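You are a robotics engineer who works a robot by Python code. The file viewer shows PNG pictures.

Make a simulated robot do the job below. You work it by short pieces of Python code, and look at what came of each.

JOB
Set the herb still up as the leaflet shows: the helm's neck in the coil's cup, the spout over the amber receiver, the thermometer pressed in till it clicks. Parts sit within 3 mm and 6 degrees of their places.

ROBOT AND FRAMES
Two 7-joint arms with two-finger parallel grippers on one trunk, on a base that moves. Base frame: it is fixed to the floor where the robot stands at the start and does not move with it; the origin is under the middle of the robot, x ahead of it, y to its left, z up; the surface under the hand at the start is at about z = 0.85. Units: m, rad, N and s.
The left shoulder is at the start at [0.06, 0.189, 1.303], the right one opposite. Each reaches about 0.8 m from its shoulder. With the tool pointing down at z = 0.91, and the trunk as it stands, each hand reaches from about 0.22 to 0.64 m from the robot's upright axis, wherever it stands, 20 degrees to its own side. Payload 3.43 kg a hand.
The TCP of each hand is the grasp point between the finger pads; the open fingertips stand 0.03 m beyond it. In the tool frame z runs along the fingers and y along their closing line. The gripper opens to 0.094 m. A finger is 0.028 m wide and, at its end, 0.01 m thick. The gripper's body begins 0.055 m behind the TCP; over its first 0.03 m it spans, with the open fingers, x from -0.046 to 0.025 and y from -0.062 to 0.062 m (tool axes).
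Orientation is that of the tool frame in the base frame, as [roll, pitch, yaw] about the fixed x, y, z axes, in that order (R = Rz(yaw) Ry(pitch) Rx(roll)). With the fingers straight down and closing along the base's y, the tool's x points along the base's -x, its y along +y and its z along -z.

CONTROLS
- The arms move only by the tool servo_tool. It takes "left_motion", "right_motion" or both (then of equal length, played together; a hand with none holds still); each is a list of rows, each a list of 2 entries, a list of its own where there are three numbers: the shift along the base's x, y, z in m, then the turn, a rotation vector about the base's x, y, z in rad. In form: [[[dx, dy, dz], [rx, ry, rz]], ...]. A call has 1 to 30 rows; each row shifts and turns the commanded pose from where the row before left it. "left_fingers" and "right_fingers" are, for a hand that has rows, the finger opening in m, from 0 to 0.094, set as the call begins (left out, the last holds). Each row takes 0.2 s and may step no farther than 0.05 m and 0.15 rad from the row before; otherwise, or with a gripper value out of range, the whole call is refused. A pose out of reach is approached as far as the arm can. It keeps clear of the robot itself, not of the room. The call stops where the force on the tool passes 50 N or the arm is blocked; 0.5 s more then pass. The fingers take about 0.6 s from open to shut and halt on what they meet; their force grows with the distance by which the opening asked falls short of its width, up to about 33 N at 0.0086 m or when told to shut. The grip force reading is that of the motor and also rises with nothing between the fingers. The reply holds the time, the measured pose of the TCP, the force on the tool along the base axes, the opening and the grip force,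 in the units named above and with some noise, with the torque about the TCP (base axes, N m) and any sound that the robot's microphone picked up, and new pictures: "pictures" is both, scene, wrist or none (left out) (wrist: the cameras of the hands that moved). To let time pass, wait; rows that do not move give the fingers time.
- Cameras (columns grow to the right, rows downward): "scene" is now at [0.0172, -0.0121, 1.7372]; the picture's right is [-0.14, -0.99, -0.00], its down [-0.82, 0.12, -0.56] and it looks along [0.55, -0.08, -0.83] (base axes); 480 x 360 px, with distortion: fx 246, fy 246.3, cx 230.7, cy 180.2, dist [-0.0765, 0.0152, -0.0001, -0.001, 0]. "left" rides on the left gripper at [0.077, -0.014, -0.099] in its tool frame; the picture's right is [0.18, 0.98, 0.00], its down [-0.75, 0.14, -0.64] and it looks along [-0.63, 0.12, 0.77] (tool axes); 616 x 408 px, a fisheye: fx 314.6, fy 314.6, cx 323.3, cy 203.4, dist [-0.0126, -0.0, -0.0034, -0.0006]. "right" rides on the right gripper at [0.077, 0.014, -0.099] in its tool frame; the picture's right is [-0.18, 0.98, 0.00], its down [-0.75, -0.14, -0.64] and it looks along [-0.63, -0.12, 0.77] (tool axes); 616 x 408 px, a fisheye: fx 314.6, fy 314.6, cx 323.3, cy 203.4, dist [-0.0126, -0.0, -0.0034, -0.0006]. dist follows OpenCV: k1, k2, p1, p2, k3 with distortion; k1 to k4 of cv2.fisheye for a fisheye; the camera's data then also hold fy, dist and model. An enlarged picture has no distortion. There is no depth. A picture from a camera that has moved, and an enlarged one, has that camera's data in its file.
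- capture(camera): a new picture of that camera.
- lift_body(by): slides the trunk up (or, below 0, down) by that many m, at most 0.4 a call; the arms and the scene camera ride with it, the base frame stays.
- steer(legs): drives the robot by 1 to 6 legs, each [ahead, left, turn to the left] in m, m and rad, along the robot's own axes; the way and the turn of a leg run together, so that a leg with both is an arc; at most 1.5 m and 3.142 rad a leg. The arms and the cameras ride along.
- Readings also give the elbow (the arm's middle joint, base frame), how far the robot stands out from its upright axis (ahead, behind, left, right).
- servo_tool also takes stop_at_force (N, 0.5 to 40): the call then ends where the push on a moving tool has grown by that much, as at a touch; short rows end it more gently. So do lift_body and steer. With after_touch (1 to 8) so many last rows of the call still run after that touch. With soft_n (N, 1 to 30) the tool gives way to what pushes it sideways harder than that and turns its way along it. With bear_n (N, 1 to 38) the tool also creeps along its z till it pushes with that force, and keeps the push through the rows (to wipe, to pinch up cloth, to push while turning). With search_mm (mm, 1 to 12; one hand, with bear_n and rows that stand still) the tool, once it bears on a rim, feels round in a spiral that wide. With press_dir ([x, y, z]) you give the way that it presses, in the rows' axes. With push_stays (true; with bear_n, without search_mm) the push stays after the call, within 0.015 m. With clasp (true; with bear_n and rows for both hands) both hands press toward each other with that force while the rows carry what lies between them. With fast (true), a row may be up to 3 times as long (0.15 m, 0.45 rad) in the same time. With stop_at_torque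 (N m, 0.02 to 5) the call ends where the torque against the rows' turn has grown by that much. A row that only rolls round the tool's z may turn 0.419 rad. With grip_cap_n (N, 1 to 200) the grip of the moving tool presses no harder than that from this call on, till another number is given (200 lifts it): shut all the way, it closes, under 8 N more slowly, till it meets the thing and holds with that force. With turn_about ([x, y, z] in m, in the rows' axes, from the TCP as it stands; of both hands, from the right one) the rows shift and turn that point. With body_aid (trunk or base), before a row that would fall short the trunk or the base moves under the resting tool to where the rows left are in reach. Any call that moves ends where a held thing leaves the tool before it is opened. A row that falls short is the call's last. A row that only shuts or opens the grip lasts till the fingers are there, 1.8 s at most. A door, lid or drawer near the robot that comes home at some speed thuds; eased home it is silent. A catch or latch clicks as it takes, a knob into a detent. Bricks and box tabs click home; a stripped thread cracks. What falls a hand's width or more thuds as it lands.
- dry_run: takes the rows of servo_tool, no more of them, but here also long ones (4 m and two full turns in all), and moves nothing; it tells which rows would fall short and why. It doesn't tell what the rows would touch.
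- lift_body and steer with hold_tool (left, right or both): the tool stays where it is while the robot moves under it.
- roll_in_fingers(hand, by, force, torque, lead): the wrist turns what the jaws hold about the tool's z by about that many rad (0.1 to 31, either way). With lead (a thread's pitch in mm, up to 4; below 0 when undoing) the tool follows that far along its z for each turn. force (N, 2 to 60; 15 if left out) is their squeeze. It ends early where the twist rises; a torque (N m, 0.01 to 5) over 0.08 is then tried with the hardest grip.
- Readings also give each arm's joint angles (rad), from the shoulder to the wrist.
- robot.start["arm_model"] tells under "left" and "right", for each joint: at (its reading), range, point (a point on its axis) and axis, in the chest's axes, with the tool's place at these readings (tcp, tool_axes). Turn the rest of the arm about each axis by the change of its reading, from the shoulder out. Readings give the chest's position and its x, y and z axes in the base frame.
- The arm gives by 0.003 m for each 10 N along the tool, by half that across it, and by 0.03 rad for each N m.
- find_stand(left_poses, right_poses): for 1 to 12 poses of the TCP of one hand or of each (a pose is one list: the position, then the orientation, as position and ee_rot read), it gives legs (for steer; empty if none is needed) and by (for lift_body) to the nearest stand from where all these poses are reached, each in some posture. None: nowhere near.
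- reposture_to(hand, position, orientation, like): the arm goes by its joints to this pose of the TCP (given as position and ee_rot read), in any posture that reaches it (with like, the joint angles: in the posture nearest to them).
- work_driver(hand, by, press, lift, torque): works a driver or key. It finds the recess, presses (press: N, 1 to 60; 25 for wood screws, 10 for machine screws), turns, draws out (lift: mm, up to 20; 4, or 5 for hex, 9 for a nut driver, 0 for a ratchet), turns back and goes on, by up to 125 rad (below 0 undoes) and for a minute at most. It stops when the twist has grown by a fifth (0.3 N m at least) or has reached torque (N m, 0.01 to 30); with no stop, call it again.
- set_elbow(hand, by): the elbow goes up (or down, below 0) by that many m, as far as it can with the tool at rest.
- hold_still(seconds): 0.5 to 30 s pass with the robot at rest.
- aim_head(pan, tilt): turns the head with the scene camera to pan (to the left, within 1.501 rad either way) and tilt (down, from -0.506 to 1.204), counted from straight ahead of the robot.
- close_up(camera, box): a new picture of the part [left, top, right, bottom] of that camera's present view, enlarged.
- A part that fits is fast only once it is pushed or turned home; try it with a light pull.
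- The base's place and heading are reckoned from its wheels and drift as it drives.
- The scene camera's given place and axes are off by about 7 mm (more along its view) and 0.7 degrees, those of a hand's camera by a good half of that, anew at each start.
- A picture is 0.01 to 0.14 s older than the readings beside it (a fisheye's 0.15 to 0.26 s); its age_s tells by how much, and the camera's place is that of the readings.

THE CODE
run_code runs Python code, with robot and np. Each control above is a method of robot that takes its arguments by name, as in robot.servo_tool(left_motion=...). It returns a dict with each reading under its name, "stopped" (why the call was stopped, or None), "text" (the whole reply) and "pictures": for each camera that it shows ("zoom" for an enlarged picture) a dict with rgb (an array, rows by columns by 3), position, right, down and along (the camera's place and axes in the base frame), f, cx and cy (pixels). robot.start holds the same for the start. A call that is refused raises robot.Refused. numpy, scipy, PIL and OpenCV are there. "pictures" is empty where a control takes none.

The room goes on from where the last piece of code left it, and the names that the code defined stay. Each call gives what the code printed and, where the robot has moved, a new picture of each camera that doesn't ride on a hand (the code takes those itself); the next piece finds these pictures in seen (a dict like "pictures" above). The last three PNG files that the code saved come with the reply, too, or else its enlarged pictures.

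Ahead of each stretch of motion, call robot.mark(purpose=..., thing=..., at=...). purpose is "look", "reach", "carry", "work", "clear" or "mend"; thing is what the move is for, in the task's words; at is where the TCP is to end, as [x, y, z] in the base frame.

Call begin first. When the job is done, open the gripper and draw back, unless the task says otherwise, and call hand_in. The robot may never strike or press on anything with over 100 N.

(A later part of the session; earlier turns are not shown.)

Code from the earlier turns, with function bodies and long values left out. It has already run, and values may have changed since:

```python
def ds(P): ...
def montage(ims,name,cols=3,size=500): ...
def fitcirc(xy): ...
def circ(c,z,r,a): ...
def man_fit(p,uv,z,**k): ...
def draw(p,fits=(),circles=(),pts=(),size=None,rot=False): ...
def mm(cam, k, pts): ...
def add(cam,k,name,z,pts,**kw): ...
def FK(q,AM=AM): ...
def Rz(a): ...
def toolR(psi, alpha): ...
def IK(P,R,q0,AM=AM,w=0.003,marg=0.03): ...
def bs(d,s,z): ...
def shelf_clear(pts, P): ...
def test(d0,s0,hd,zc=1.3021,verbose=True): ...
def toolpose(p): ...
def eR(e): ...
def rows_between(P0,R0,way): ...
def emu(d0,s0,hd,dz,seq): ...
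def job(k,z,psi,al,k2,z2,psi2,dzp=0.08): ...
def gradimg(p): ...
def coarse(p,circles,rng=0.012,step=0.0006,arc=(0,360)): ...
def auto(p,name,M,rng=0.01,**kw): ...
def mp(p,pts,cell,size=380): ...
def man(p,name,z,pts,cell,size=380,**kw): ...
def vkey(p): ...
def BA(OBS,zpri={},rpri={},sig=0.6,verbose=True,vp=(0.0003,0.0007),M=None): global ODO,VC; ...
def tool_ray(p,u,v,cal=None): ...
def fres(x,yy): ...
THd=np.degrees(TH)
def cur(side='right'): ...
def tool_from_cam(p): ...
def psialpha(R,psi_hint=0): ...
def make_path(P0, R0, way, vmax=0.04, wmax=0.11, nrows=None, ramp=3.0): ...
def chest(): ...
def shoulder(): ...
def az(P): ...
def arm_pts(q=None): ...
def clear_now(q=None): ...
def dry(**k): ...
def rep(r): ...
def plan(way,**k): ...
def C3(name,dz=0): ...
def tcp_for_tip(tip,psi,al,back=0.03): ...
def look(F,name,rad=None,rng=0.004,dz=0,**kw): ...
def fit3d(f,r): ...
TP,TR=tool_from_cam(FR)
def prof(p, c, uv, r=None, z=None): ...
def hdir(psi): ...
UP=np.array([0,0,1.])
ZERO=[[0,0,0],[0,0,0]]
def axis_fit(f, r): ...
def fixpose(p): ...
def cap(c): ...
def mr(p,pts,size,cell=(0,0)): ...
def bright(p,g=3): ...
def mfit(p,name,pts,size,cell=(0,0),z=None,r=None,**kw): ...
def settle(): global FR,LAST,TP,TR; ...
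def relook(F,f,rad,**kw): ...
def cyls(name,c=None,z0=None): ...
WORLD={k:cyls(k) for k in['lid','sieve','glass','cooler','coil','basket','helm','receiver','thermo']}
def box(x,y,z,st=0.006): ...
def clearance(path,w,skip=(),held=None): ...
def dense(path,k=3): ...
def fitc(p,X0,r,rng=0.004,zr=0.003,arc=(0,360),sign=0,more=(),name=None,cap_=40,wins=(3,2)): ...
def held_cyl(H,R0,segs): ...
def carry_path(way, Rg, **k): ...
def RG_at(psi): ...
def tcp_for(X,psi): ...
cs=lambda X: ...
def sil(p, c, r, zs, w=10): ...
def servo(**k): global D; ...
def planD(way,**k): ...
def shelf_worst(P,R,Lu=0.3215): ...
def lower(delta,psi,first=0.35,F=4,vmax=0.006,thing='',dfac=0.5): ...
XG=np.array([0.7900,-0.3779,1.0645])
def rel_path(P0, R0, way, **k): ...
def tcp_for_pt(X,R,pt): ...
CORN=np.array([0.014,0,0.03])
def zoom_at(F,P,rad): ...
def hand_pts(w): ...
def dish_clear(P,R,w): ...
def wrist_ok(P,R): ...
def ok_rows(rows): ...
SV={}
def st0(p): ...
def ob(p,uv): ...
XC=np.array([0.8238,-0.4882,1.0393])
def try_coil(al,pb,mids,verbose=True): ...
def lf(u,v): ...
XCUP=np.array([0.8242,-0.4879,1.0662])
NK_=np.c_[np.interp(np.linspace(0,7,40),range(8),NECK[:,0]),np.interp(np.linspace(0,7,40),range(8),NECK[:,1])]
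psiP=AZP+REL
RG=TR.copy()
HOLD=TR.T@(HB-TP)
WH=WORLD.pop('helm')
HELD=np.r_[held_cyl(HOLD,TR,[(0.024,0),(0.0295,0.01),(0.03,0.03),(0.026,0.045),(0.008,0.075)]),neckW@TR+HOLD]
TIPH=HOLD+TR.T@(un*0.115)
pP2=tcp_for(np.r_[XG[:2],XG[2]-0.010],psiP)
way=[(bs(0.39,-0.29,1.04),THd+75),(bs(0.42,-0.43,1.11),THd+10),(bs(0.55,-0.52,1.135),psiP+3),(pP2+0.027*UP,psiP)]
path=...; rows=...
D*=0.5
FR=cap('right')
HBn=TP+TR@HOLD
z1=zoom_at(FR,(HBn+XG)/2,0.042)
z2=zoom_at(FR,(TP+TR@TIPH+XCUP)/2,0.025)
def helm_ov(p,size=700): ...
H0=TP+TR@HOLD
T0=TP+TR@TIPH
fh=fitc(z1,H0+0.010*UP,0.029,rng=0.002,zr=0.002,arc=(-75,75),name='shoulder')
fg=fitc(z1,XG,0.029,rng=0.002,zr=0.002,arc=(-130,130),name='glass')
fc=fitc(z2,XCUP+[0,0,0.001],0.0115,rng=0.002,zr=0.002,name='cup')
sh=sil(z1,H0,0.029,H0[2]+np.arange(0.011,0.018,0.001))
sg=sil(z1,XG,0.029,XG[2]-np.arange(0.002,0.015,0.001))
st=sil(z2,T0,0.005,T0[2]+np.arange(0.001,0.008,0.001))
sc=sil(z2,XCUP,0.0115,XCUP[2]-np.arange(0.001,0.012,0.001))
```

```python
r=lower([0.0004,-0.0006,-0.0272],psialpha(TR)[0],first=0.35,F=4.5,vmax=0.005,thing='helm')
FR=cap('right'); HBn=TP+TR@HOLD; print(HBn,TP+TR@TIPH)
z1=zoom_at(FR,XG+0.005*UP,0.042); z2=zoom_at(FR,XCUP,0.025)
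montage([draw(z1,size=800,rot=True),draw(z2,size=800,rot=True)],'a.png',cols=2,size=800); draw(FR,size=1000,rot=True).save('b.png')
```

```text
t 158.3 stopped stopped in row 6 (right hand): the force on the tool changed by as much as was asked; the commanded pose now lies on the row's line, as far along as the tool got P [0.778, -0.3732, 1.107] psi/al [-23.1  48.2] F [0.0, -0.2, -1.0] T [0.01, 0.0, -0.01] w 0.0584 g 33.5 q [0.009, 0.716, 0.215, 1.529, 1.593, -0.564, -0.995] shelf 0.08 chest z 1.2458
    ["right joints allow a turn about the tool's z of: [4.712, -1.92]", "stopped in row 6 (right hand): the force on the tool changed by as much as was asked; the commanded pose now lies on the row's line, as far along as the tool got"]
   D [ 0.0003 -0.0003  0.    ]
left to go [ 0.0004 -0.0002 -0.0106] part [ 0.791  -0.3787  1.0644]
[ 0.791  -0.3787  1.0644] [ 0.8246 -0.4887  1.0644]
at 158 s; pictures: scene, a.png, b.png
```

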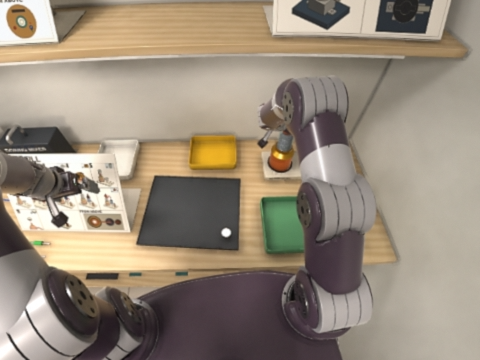

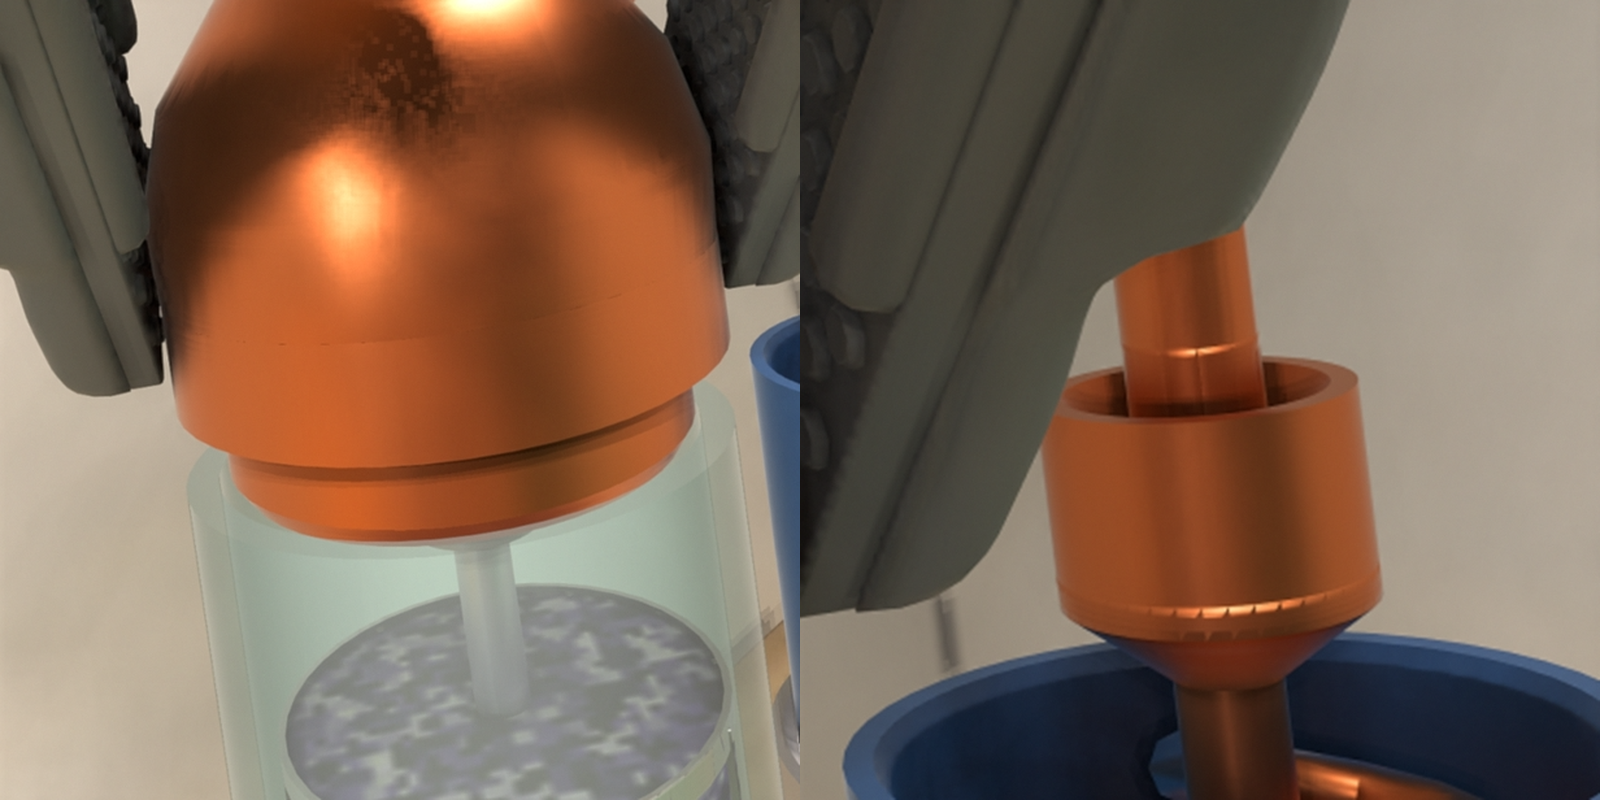

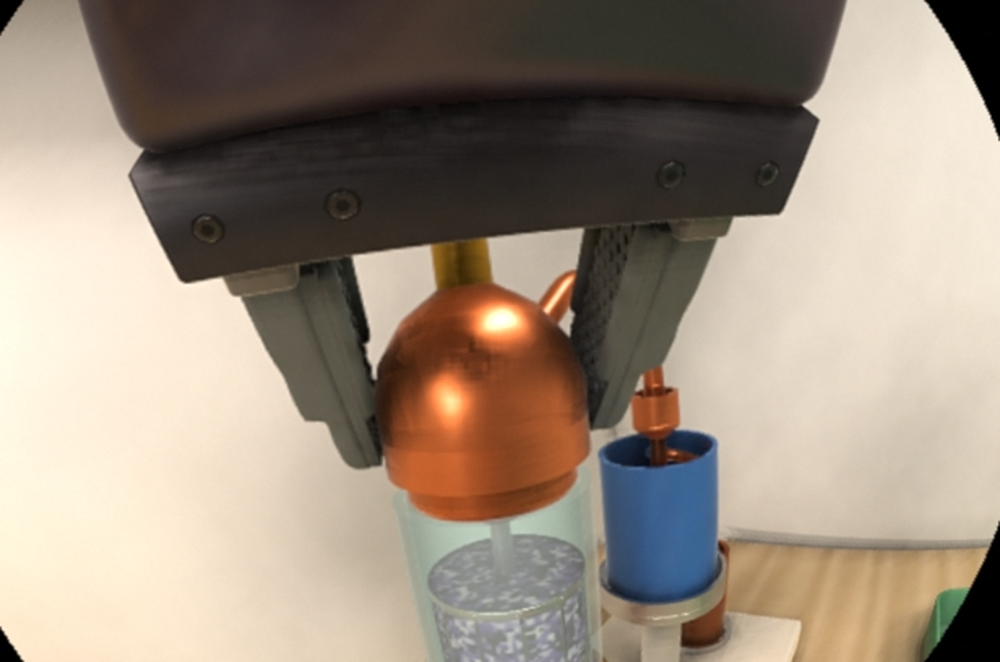

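```python
H0=TP+TR@HOLD; T0=TP+TR@TIPH
fh=fitc(z1,H0+0.010*UP,0.029,rng=0.002,zr=0.002,arc=(-75,75),name='shoulder')
fg=fitc(z1,XG,0.029,rng=0.002,zr=0.002,arc=(-115,115),name='glass')
sh=sil(z1,H0,0.029,H0[2]+np.arange(0.011,0.018,0.001)); sg=sil(z1,XG,0.029,XG[2]-np.arange(0.002,0.015,0.001))
print('lateral helm-glass',sh-sg); print(axis_fit(fh,0.029), axis_fit(fg,0.029))
za=zoom_at(FR,XG+0.026*hdir(psiP+100),0.008); zb=zoom_at(FR,XG+0.026*hdir(psiP-100),0.008); zc=zoom_at(FR,XG-0.026*hdir(psiP),0.008)
montage([draw(z1,[fh,fg],size=700,rot=True),draw(zc,size=700,rot=True),draw(za,size=700,rot=True),draw(zb,size=700,rot=True)],'a.png',cols=2,size=700)
```

```text
shoulder [ 0.7913 -0.3787  1.0741] d [ 0.0004  0.     -0.0003] rms 0.45 frac 0.97
glass [ 0.7911 -0.3783  1.0662] d [ 0.0011 -0.0004  0.0017] rms 0.59 frac 0.44
lateral 0.0002 dr 0.0001
lateral -0.0009 dr 0.0008
lateral helm-glass [0.0015 0.0002]
(array([ 0.791 , -0.3784,  1.0745]), array([-0.0056,  0.0026])) (array([ 0.7911, -0.3783,  1.0661]), array([ 0.0052, -0.0021]))
at 158 s; pictures: a.png
```

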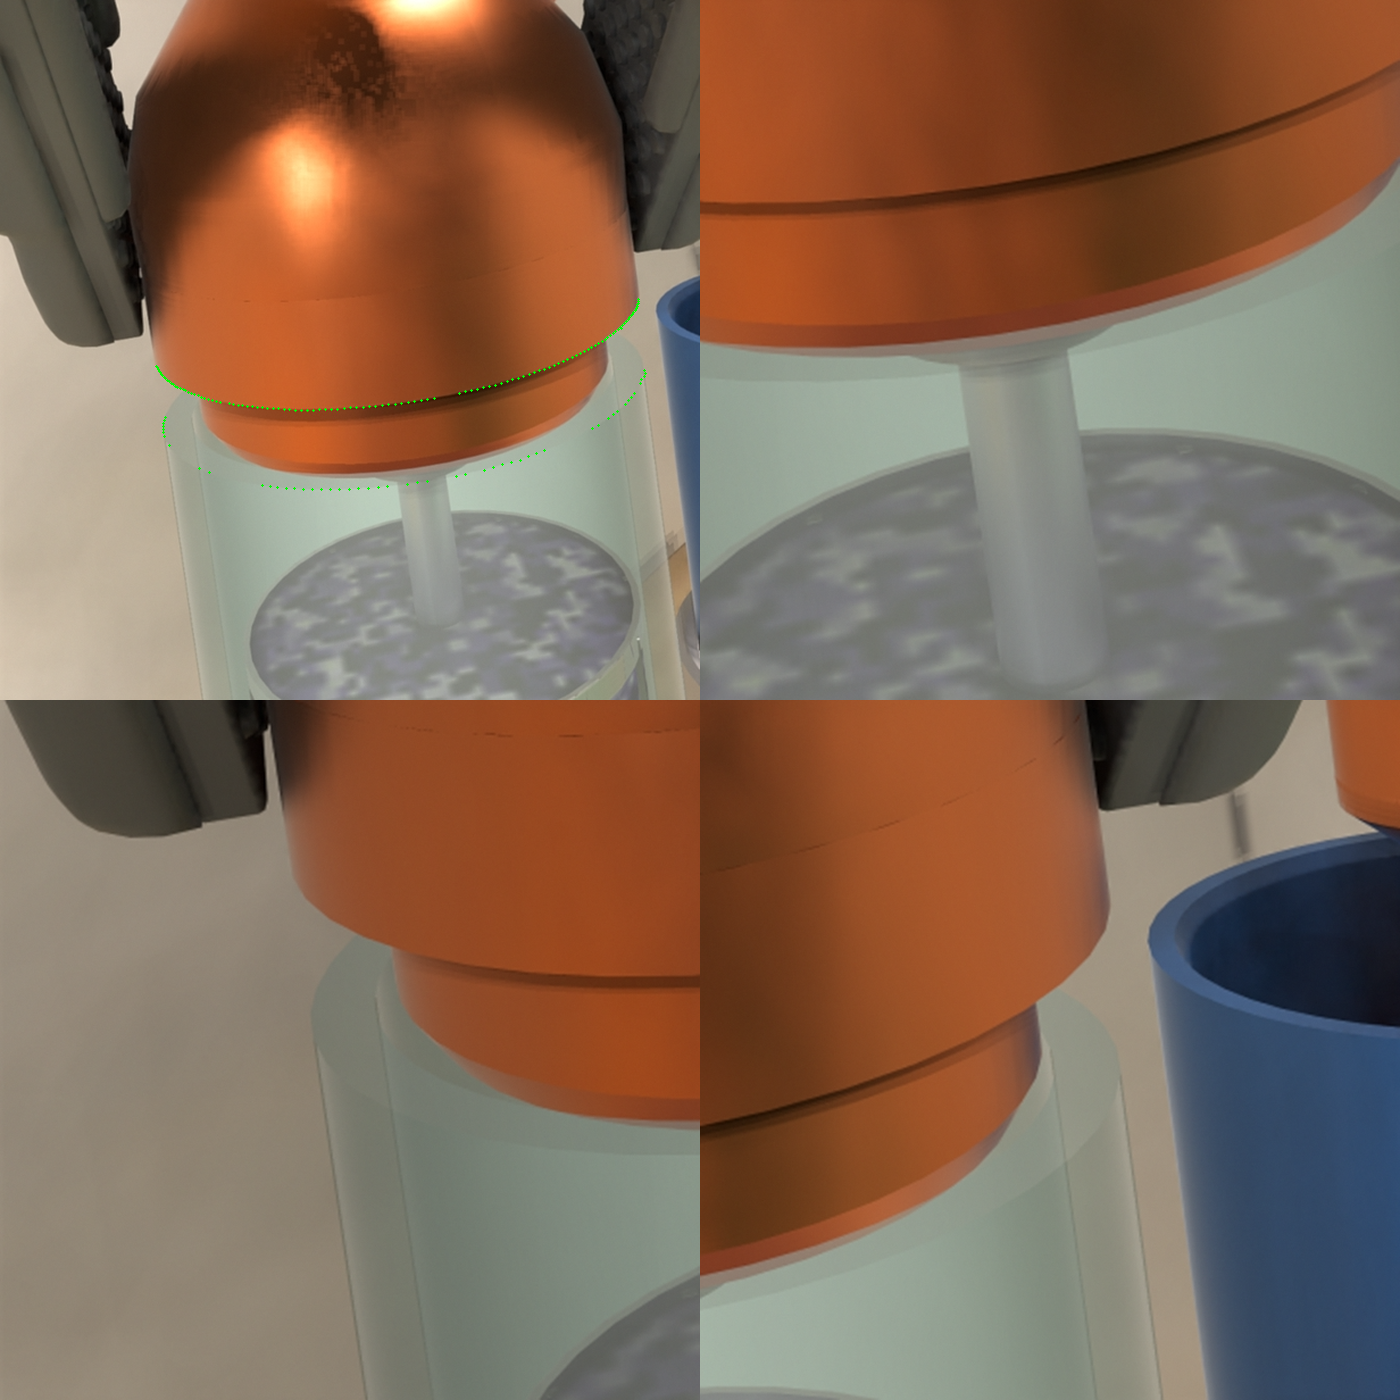

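```python
r=lower([-0.0002,0.0003,-0.0100],psialpha(TR)[0],first=0.3,F=5,vmax=0.003,thing='helm',dfac=0.3)
FR=cap('right'); HBn=TP+TR@HOLD; print(HBn,TP+TR@TIPH)
z1=zoom_at(FR,XG+0.005*UP,0.042); z2=zoom_at(FR,XCUP,0.025)
montage([draw(z1,size=800,rot=True),draw(z2,size=800,rot=True)],'a.png',cols=2,size=800); draw(FR,size=1000,rot=True).save('b.png')
```

```text
t 159.9 stopped None P [0.7771, -0.3731, 1.098] psi/al [-23.1  48.2] F [-1.1, 1.3, 2.9] T [0.04, 0.11, -0.01] w 0.0584 g 32.7 q [0.007, 0.735, 0.227, 1.515, 1.571, -0.562, -0.965] shelf 0.085 chest z 1.245
    ["right joints allow a turn about the tool's z of: [4.712, -2.094]"]
   D [ 0.0009  0.     -0.001 ]
left to go [ 0.0007  0.0002 -0.001 ] part [ 0.7901 -0.3786  1.0554]
[ 0.7901 -0.3786  1.0554] [ 0.8237 -0.4886  1.0554]
at 160 s; pictures: scene, a.png, b.png
```

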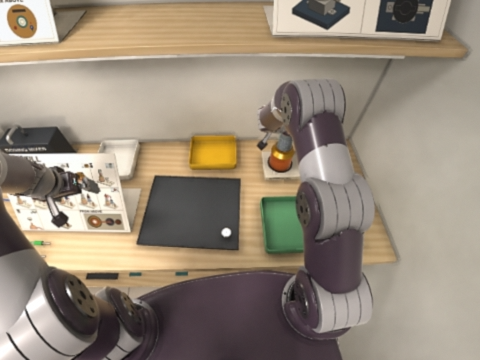

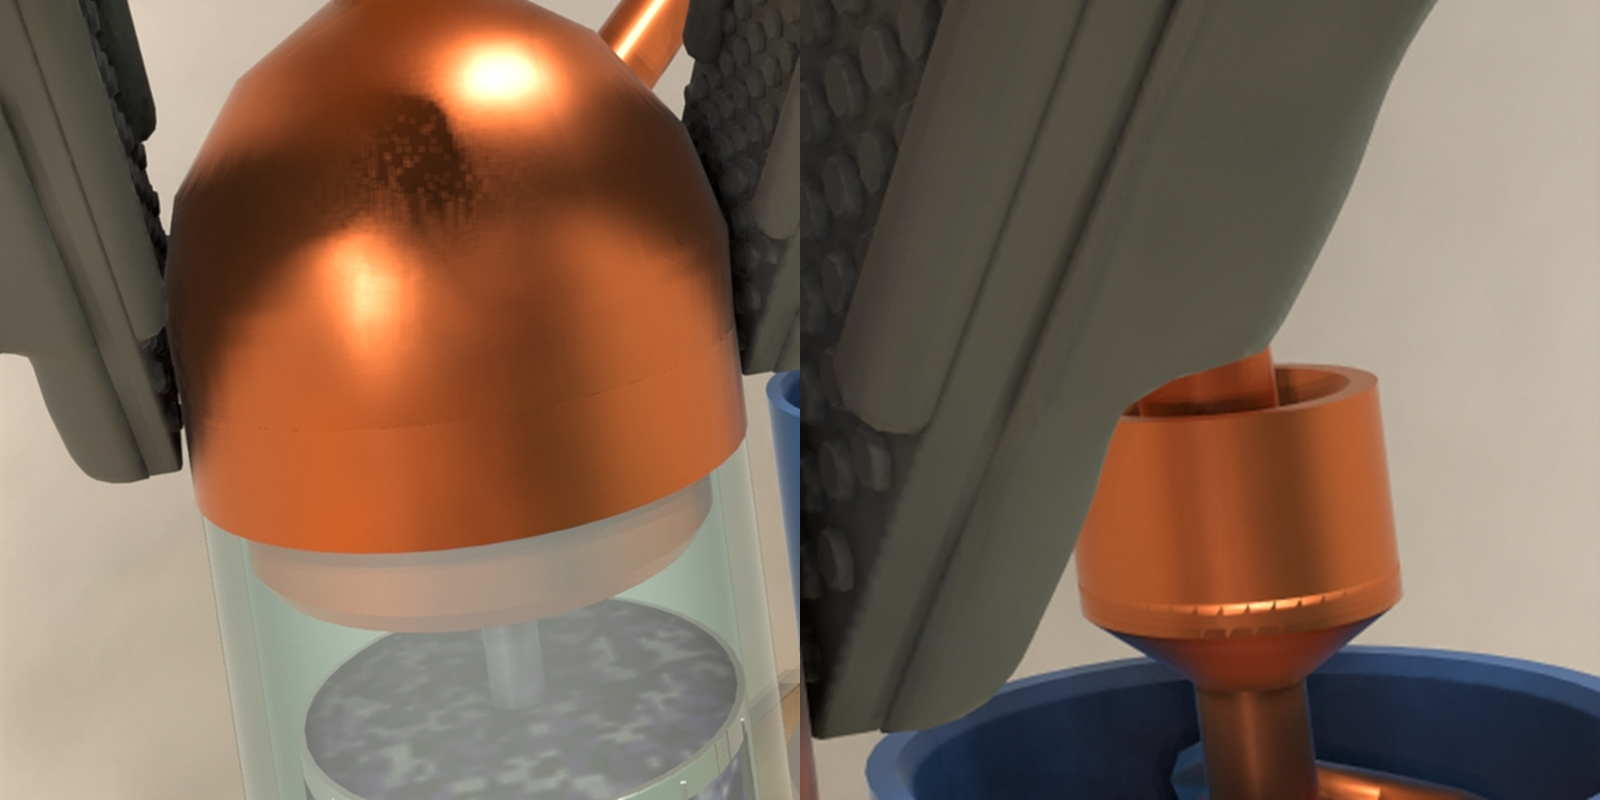

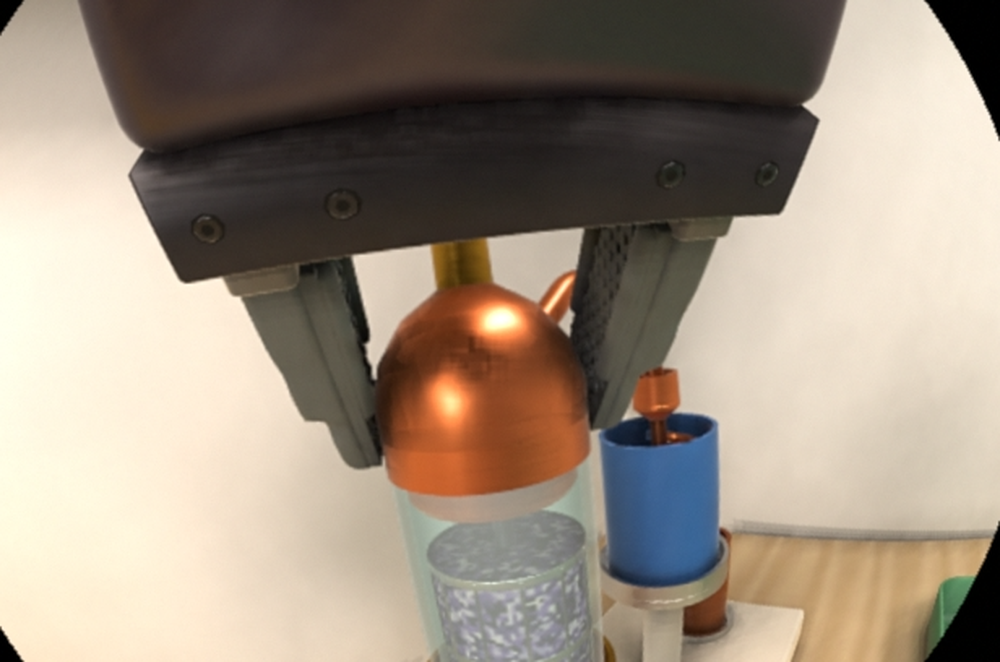

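```python
H0=TP+TR@HOLD
fh=fitc(z1,H0+0.010*UP,0.029,rng=0.002,zr=0.002,arc=(-75,75),name='shoulder'); print(axis_fit(fh,0.029))
print(SV.keys()); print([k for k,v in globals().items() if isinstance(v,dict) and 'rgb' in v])
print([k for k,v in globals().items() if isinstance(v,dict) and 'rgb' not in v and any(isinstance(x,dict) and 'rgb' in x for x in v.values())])
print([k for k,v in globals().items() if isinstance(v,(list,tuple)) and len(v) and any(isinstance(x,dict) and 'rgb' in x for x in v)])
import glob; print(glob.glob('*.png'))
Xt=C3('thermo.top'); print(Xt,CORN)
montage([draw(SV[k],circles=[(Xt[:2],Xt[2],0.0156)],size=800,rot=True) for k in('thermo1','thermo2')],'a.png',cols=2,size=800)
```

```text
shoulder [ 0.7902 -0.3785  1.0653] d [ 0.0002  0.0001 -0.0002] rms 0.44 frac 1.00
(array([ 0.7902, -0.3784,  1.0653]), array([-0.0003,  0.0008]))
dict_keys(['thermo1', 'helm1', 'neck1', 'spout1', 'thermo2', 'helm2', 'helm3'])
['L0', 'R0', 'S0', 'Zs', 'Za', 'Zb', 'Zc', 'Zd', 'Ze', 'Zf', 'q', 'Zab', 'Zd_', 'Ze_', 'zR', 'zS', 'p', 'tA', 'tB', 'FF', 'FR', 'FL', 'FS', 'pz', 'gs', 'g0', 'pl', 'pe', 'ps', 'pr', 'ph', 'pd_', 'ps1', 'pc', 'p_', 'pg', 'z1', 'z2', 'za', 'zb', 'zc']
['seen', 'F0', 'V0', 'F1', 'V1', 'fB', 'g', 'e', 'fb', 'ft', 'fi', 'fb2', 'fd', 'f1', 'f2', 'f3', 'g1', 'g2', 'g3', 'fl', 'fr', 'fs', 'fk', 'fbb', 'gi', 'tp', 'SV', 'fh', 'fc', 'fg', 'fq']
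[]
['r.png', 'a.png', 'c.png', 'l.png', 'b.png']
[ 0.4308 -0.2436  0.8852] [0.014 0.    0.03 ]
at 160 s; pictures: a.png
```

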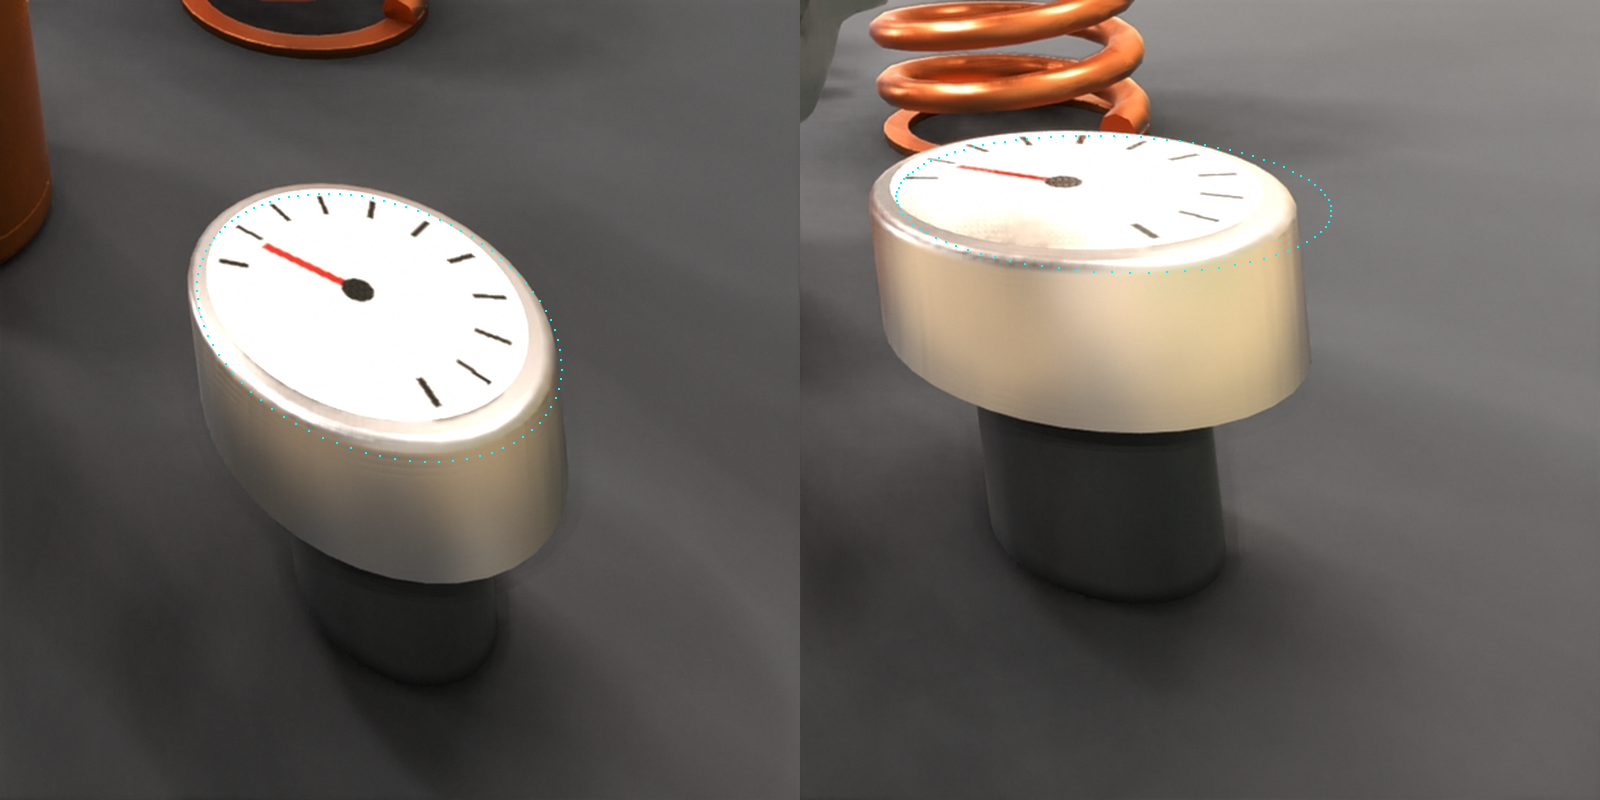

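```python
ks=['Zs','Za','Zb','Zc','Zd','Ze','Zf','Zab','Zd_','Ze_','zR','zS']
montage([globals()[k] for k in ks],'a.png',cols=4,size=450)
for k in ks: print(k,globals()[k].get('cam'),globals()[k]['rgb'].shape)
```

```text
Zs scene (358, 480, 3)
Za None (616, 616, 3)
Zb None (616, 616, 3)
Zc None (616, 616, 3)
Zd scene (358, 480, 3)
Ze scene (358, 480, 3)
Zf None (616, 616, 3)
Zab None (616, 616, 3)
Zd_ scene (358, 480, 3)
Ze_ scene (358, 480, 3)
zR right (616, 616, 3)
zS scene (358, 480, 3)
at 160 s; pictures: a.png
```

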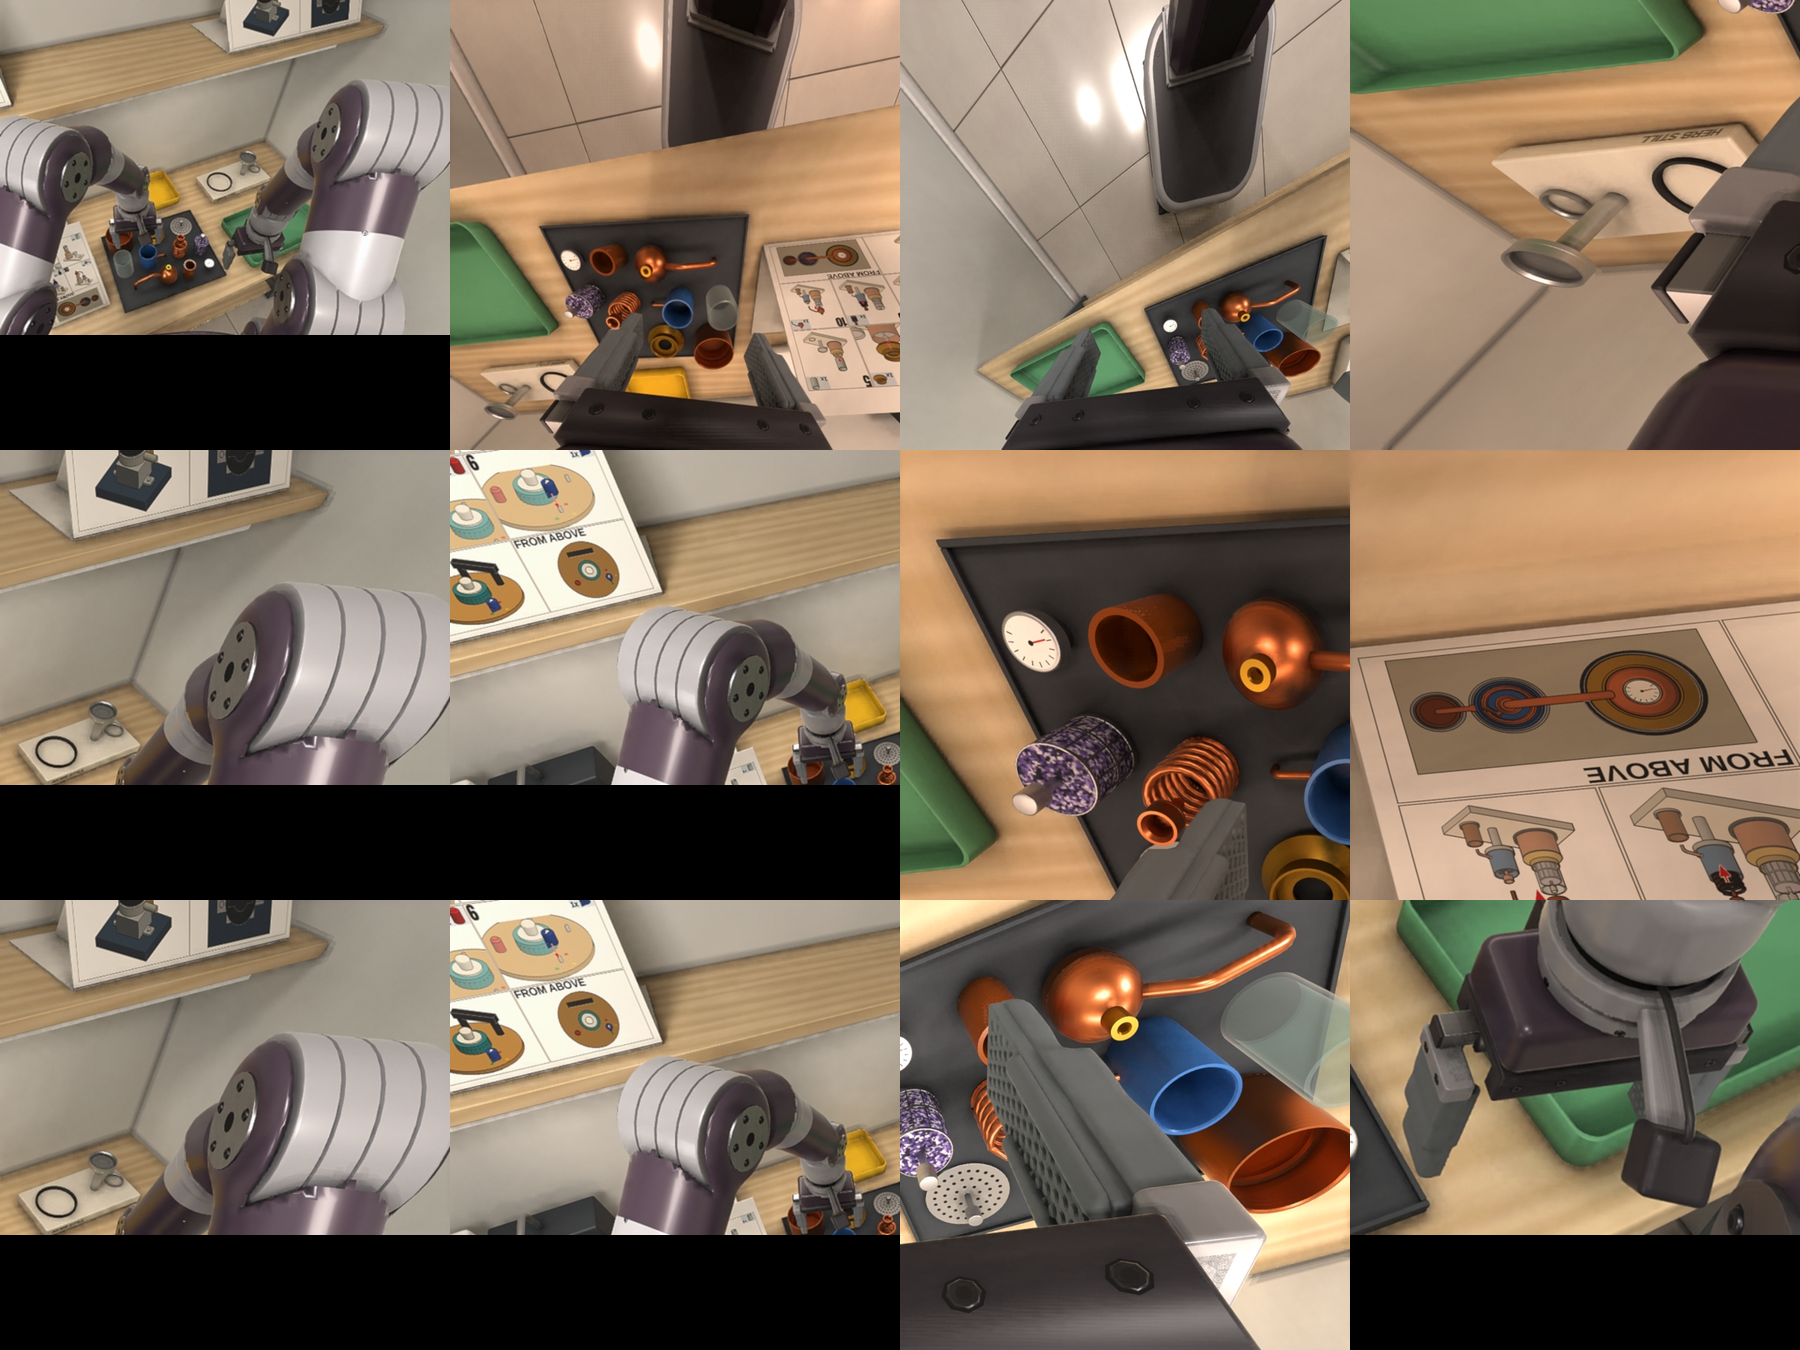

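```python
FL=cap('left'); FS=cap('scene')
zl=robot.close_up(camera='scene',box=[0,145,140,240])['pictures']['zoom']
montage([draw(FL,size=900,rot=True),draw(zl,size=900)],'a.png',cols=2,size=900)
```

```text
Traceback (most recent call last):
  File "code119", line 3, in <module>
    montage([draw(FL,size=900,rot=True),draw(zl,size=900)],'a.png',cols=2,size=900)
                                        ~~~~^^^^^^^^^^^^^
  File "code11", line 47, in draw
    im=Image.fromarray(p['rgb']); im=im.resize((round(im.width*s),round(im.height*s)),Image.LANCZOS); d=ImageDraw.Draw(im); q=cp(p)
                                                                                                                              ~~^^^
  File "code11", line 8, in cp
    o,R=pose(p,cal); q={k:v for k,v in p.items() if k!='_R'}; q.update(position=o,right=R[:,0],down=R[:,1],along=R[:,2]); return q
        ~~~~^^^^^^^
  File "code11", line 4, in pose
    cal=CAL[p['cam']] if cal is None else cal
            ~^^^^^^^
KeyError: 'cam'
at 160 s; pictures: 514_zoom.png
```

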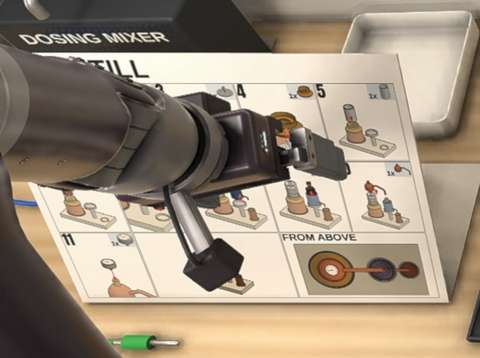

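```python
zl=robot.close_up(camera='scene',box=[5,200,65,240])['pictures']['zoom']
zl2=robot.close_up(camera='scene',box=[75,200,135,240])['pictures']['zoom']
montage([zl,zl2,draw(FL,size=900,rot=True)],'a.png',cols=2,size=900)
```

```text
at 160 s; pictures: a.png
```

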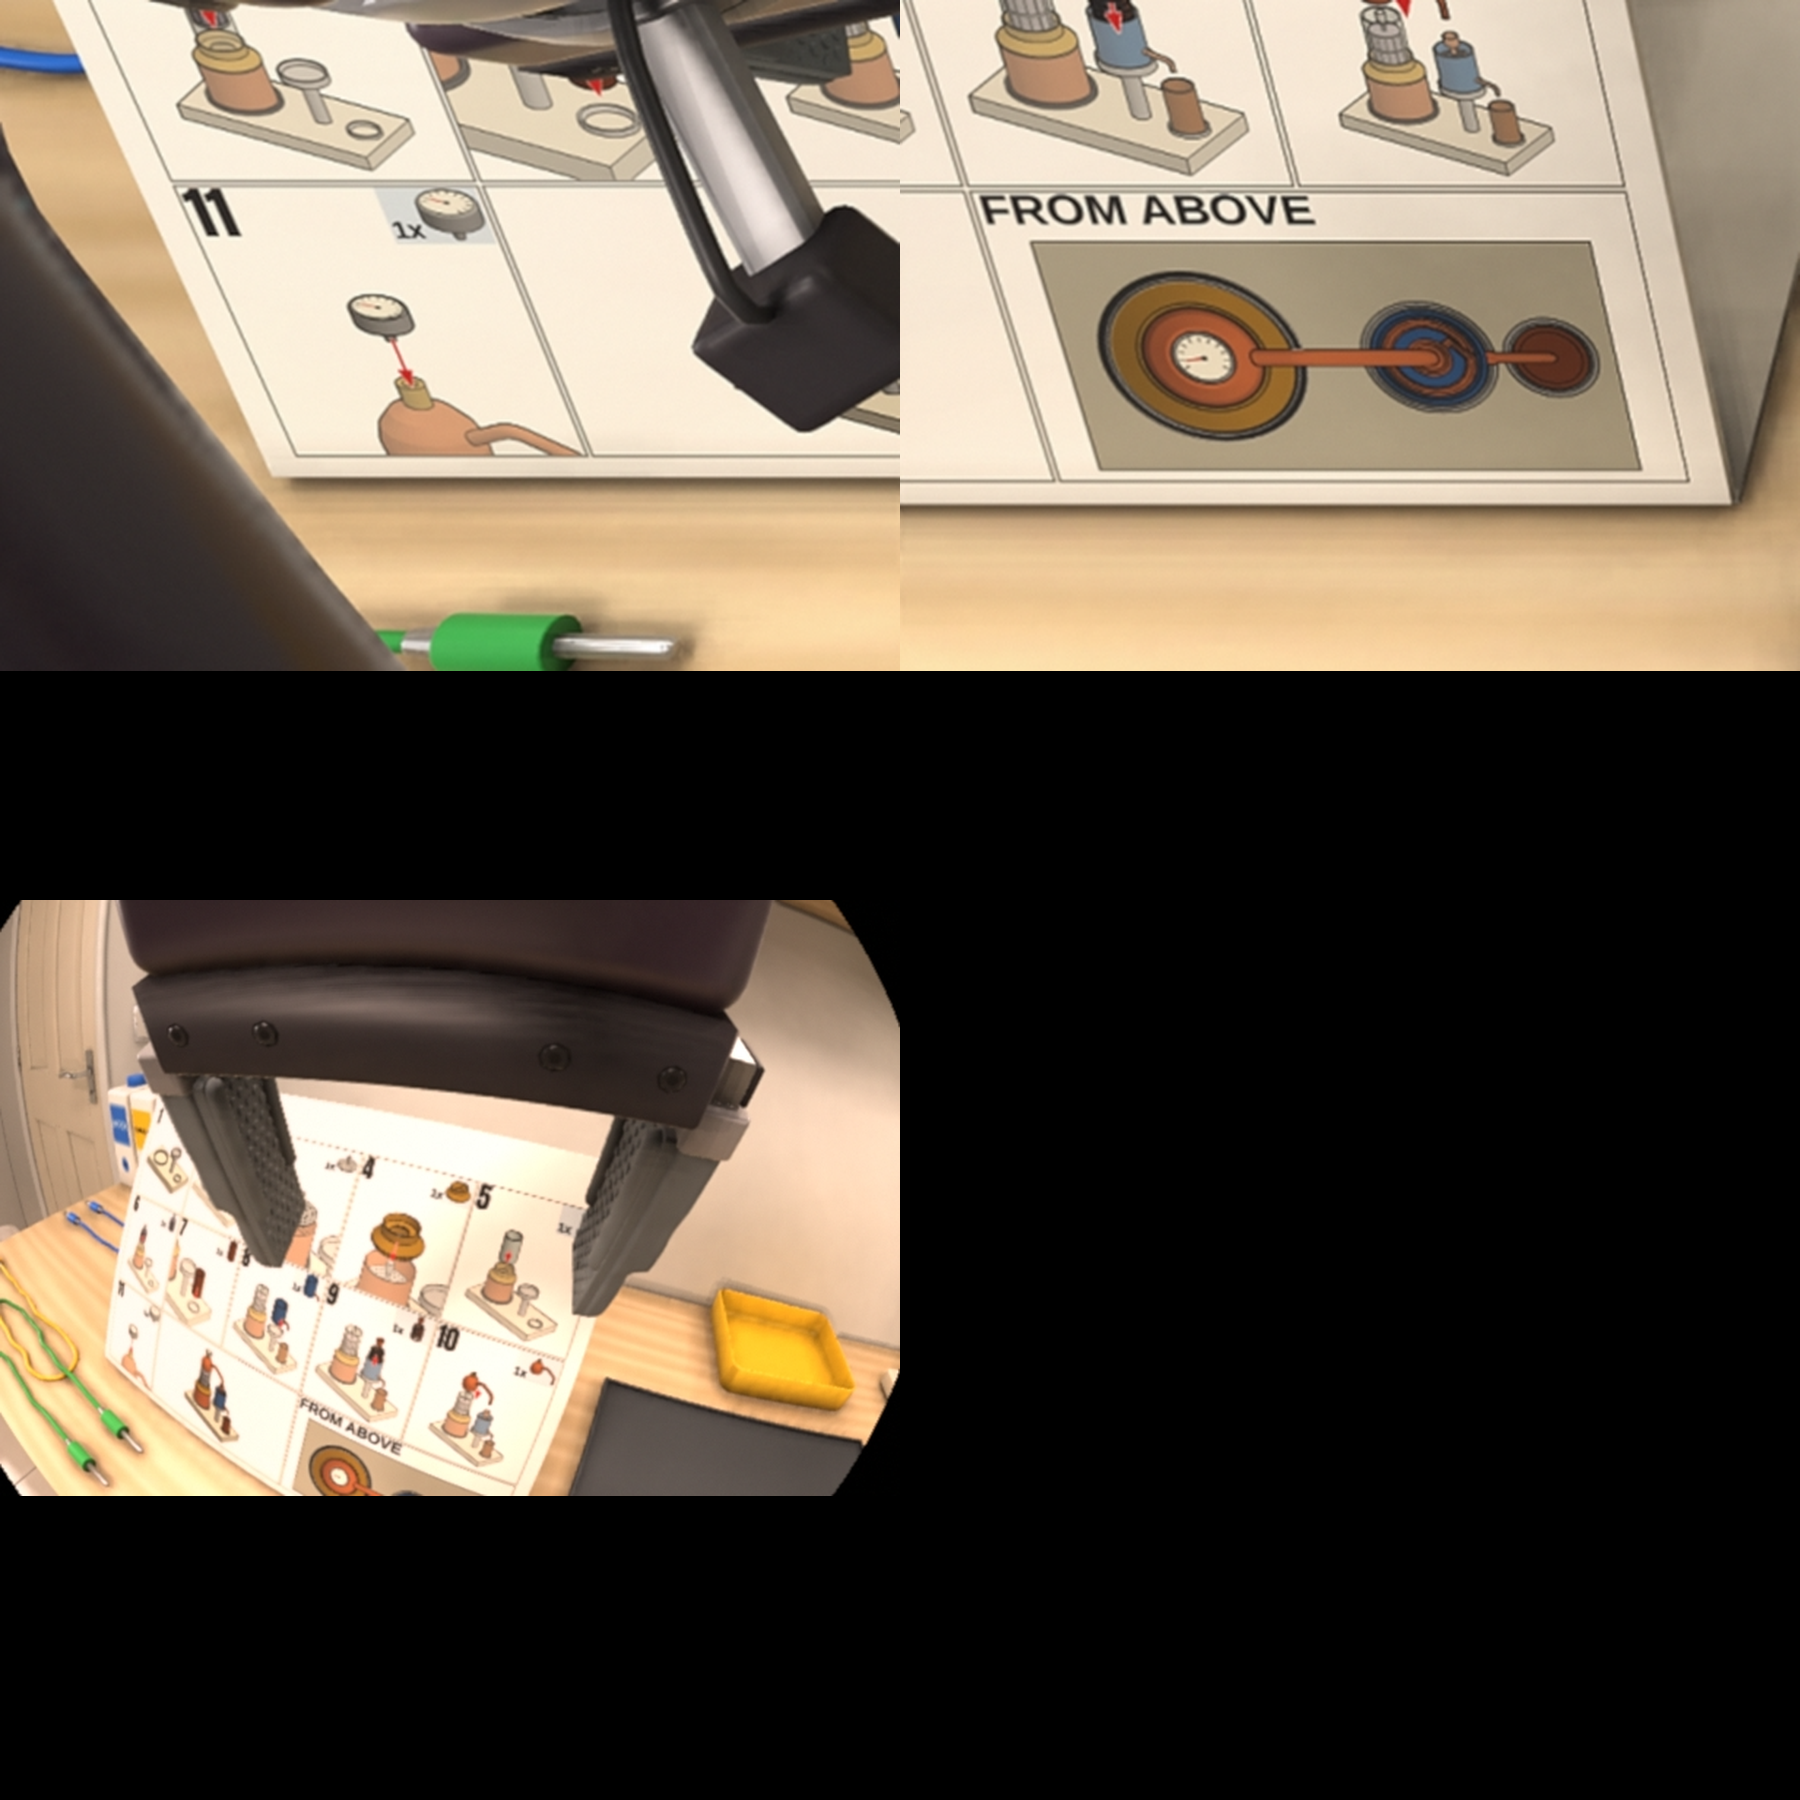

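```python
XH=np.array([0.7902,-0.3784,1.0548]); dzH=XH[2]-0.855
WORLD['helm']=[('helm',XH[:2].copy(),r,a+dzH,b+dzH) for _,c,r,a,b in WH]
un=np.r_[hdir(-72.9)[:2],0]
WORLD['neck']=[('neck',(XH+un*r)[:2],0.005,XH[2]+h-0.005,XH[2]+h+0.005) for r,h in NK_]
GP=np.array([0.002,0,0.020])   # dial centre in the tool frame
Xd=Xt-0.006*UP; Xp=XH+0.081*UP
ps0=psialpha(TR)[0]
for al_ in (44,48,52):
  for psS in (-28,-15,0,15,30):
    RS=toolR(psS,al_); RP=toolR(psS+5.2,al_); gS=Xd-RS@GP; pP=Xp-RP@GP
    back=TP-0.06*np.r_[hdir(ps0)[:2],0]+0.012*UP
    way=[(back,ps0,48),(bs(0.44,-0.45,1.06),(ps0+psS)/2,al_),(gS+0.045*UP-0.01*np.r_[hdir(psS)[:2],0],psS,al_),(gS,psS,al_)]
    path=make_path(TP,TR,way,vmax=0.045,wmax=0.12,ramp=1.0)
    path2=make_path(gS,RS,[(gS+0.04*UP,psS,al_),(bs(0.47,-0.47,1.11),psS+3,al_),(pP+0.03*UP,psS+5.2,al_),(pP,psS+5.2,al_)],vmax=0.1,ramp=0.5)
    rows=rows_between(TP,TR,path+path2)
    print(al_,psS,len(rows),'shelf',shelf_worst(pP+0.03*UP,RP),dry(right_motion=rows)[:230])
```

```text
44 -28 19 shelf 0.022 every row is in reach
44 -15 19 shelf 0.033 every row is in reach
44 0 19 shelf 0.042 every row is in reach
44 15 19 shelf 0.044 right hand would fall short: row 11, 12, 13 (row 11: the arm would meet the robot's body; short by 0.022 m and 0.035 rad; another posture of the arm reaches the last pose)
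44 30 19 shelf 0.038 right hand would fall short: row 11, 12, 13 (row 11: the arm would meet the robot's body; short by 0.026 m and 0.052 rad; another posture of the arm reaches the last pose)
48 -28 19 shelf 0.036 every row is in reach
48 -15 19 shelf 0.048 every row is in reach
48 0 19 shelf 0.058 right hand would fall short: row 11, 12 (row 11: the arm would meet the robot's body; short by 0.014 m and 0.017 rad; another posture of the arm reaches the last pose)
48 15 19 shelf 0.059 right hand would fall short: row 10, 11, 12, 13, 14 (row 10: the arm would meet the robot's body; short by 0.005 m and 0.017 rad; another posture of the arm reaches the last pose)
48 30 19 shelf 0.053 right hand would fall short: row 10, 11, 12, 13, 14 (row 10: the arm would meet the robot's body; short by 0.009 m and 0.017 rad; another posture of the arm reaches the last pose)
52 -28 20 shelf 0.051 every row is in reach
52 -15 19 shelf 0.063 every row is in reach
52 0 19 shelf 0.072 right hand would fall short: row 11, 12, 13, 14 (row 11: the arm would meet the robot's body; short by 0.036 m and 0.035 rad; another posture of the arm reaches the last pose)
52 15 19 shelf 0.074 right hand would fall short: row 10, 11, 12, 13, 14 (row 10: the arm would meet the robot's body; short by 0.022 m and 0.035 rad; another posture of the arm reaches the last pose)
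52 30 20 shelf 0.068 right hand would fall short: row 10, 11, 12, 13, 14, 15 (row 10: the arm would meet the robot's body; short by 0.027 m and 0.07 rad; another posture of the arm reaches the last pose)
at 160 s; pictures: scene
```

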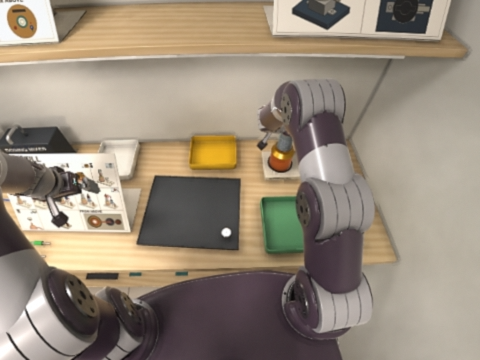

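```python
al=48; psiS=-22.; psiP=psiS+5.2
RS=toolR(psiS,al); gS=Xd-RS@GP; hb=np.r_[hdir(ps0)[:2],0]
back=TP-0.055*hb+0.012*UP
hov=gS+0.035*UP-0.012*np.r_[hdir(psiS)[:2],0]
way=[(back,ps0,48),(bs(0.45,-0.45,1.055),psiS,al),(hov,psiS,al)]
path=make_path(TP,TR,way,vmax=0.042,wmax=0.12,ramp=3.0); rows=rows_between(TP,TR,path)
print(len(rows),ok_rows(rows),dry(right_motion=rows))
for w in (0.068,0.074,0.08): print(w,clearance(dense(path),w))
print(min(shelf_worst(P,R) for P,R in path))
for P,R in path: print(np.round(ds(P),3))
```

```text
14 True every row is in reach
0.068 {('glass', 'fing'): 0.006, ('helm', 'fing'): 0.004, ('neck', 'fing'): 0.01}
0.074 {('glass', 'fing'): 0.009, ('helm', 'fing'): 0.007, ('neck', 'fing'): 0.012}
0.08 {('glass', 'fing'): 0.011, ('helm', 'fing'): 0.01, ('neck', 'fing'): 0.014}
0.093
[ 0.641 -0.567  1.1  ]
[ 0.626 -0.554  1.106]
[ 0.599 -0.533  1.11 ]
[ 0.564 -0.513  1.105]
[ 0.529 -0.494  1.093]
[ 0.495 -0.477  1.078]
[ 0.462 -0.458  1.062]
[ 0.432 -0.437  1.044]
[ 0.404 -0.415  1.022]
[ 0.379 -0.393  0.998]
[ 0.357 -0.37   0.972]
[ 0.34  -0.351  0.948]
[ 0.331 -0.34   0.934]
[ 0.328 -0.336  0.929]
at 160 s; pictures: scene
```

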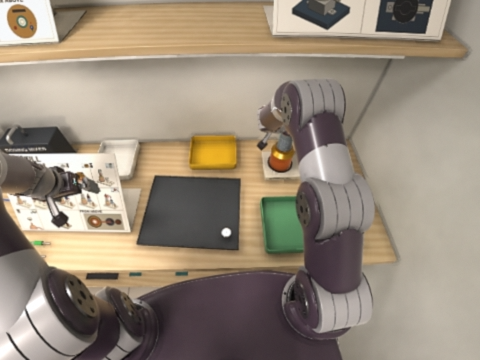

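```python
back=TP-0.06*hb+0.015*UP
robot.mark(purpose='clear',thing='helm',at=back.tolist())
rows=[ZERO]*2+plan([(back,ps0,48)],vmax=0.025,ramp=2.0)+[ZERO]
r=servo(right_motion=rows,right_fingers=0.078); D*=0.5
settle() if False else None
FR=cap('right')
z1=zoom_at(FR,XH+0.035*UP,0.05); z2=zoom_at(FR,XCUP,0.025); z3=zoom_at(FR,XH+0.07*UP,0.014)
montage([draw(z1,circles=[(XH[:2],XH[2]+0.01,0.029),(XH[:2],XH[2]+0.075,0.008)],size=600,rot=True),draw(z2,size=600,rot=True),draw(z3,circles=[(XH[:2],XH[2]+0.075,0.008)],size=600,rot=True)],'a.png',cols=3,size=600); draw(FR,size=1000,rot=True).save('b.png')
```

```text
t 162.0 stopped None P [0.7222, -0.3496, 1.1123] psi/al [-22.9  48.1] F [-0.6, 0.0, 0.6] T [0.01, -0.01, 0.01] w 0.0777 g 0.1 q [-0.096, 0.585, 0.283, 1.676, 1.562, -0.623, -0.859] shelf 0.107 chest z 1.245
    ["right joints allow a turn about the tool's z of: [4.538, -2.094]"]
   D [ 0.0007  0.0001 -0.0003]
at 162 s; pictures: scene, a.png, b.png
```

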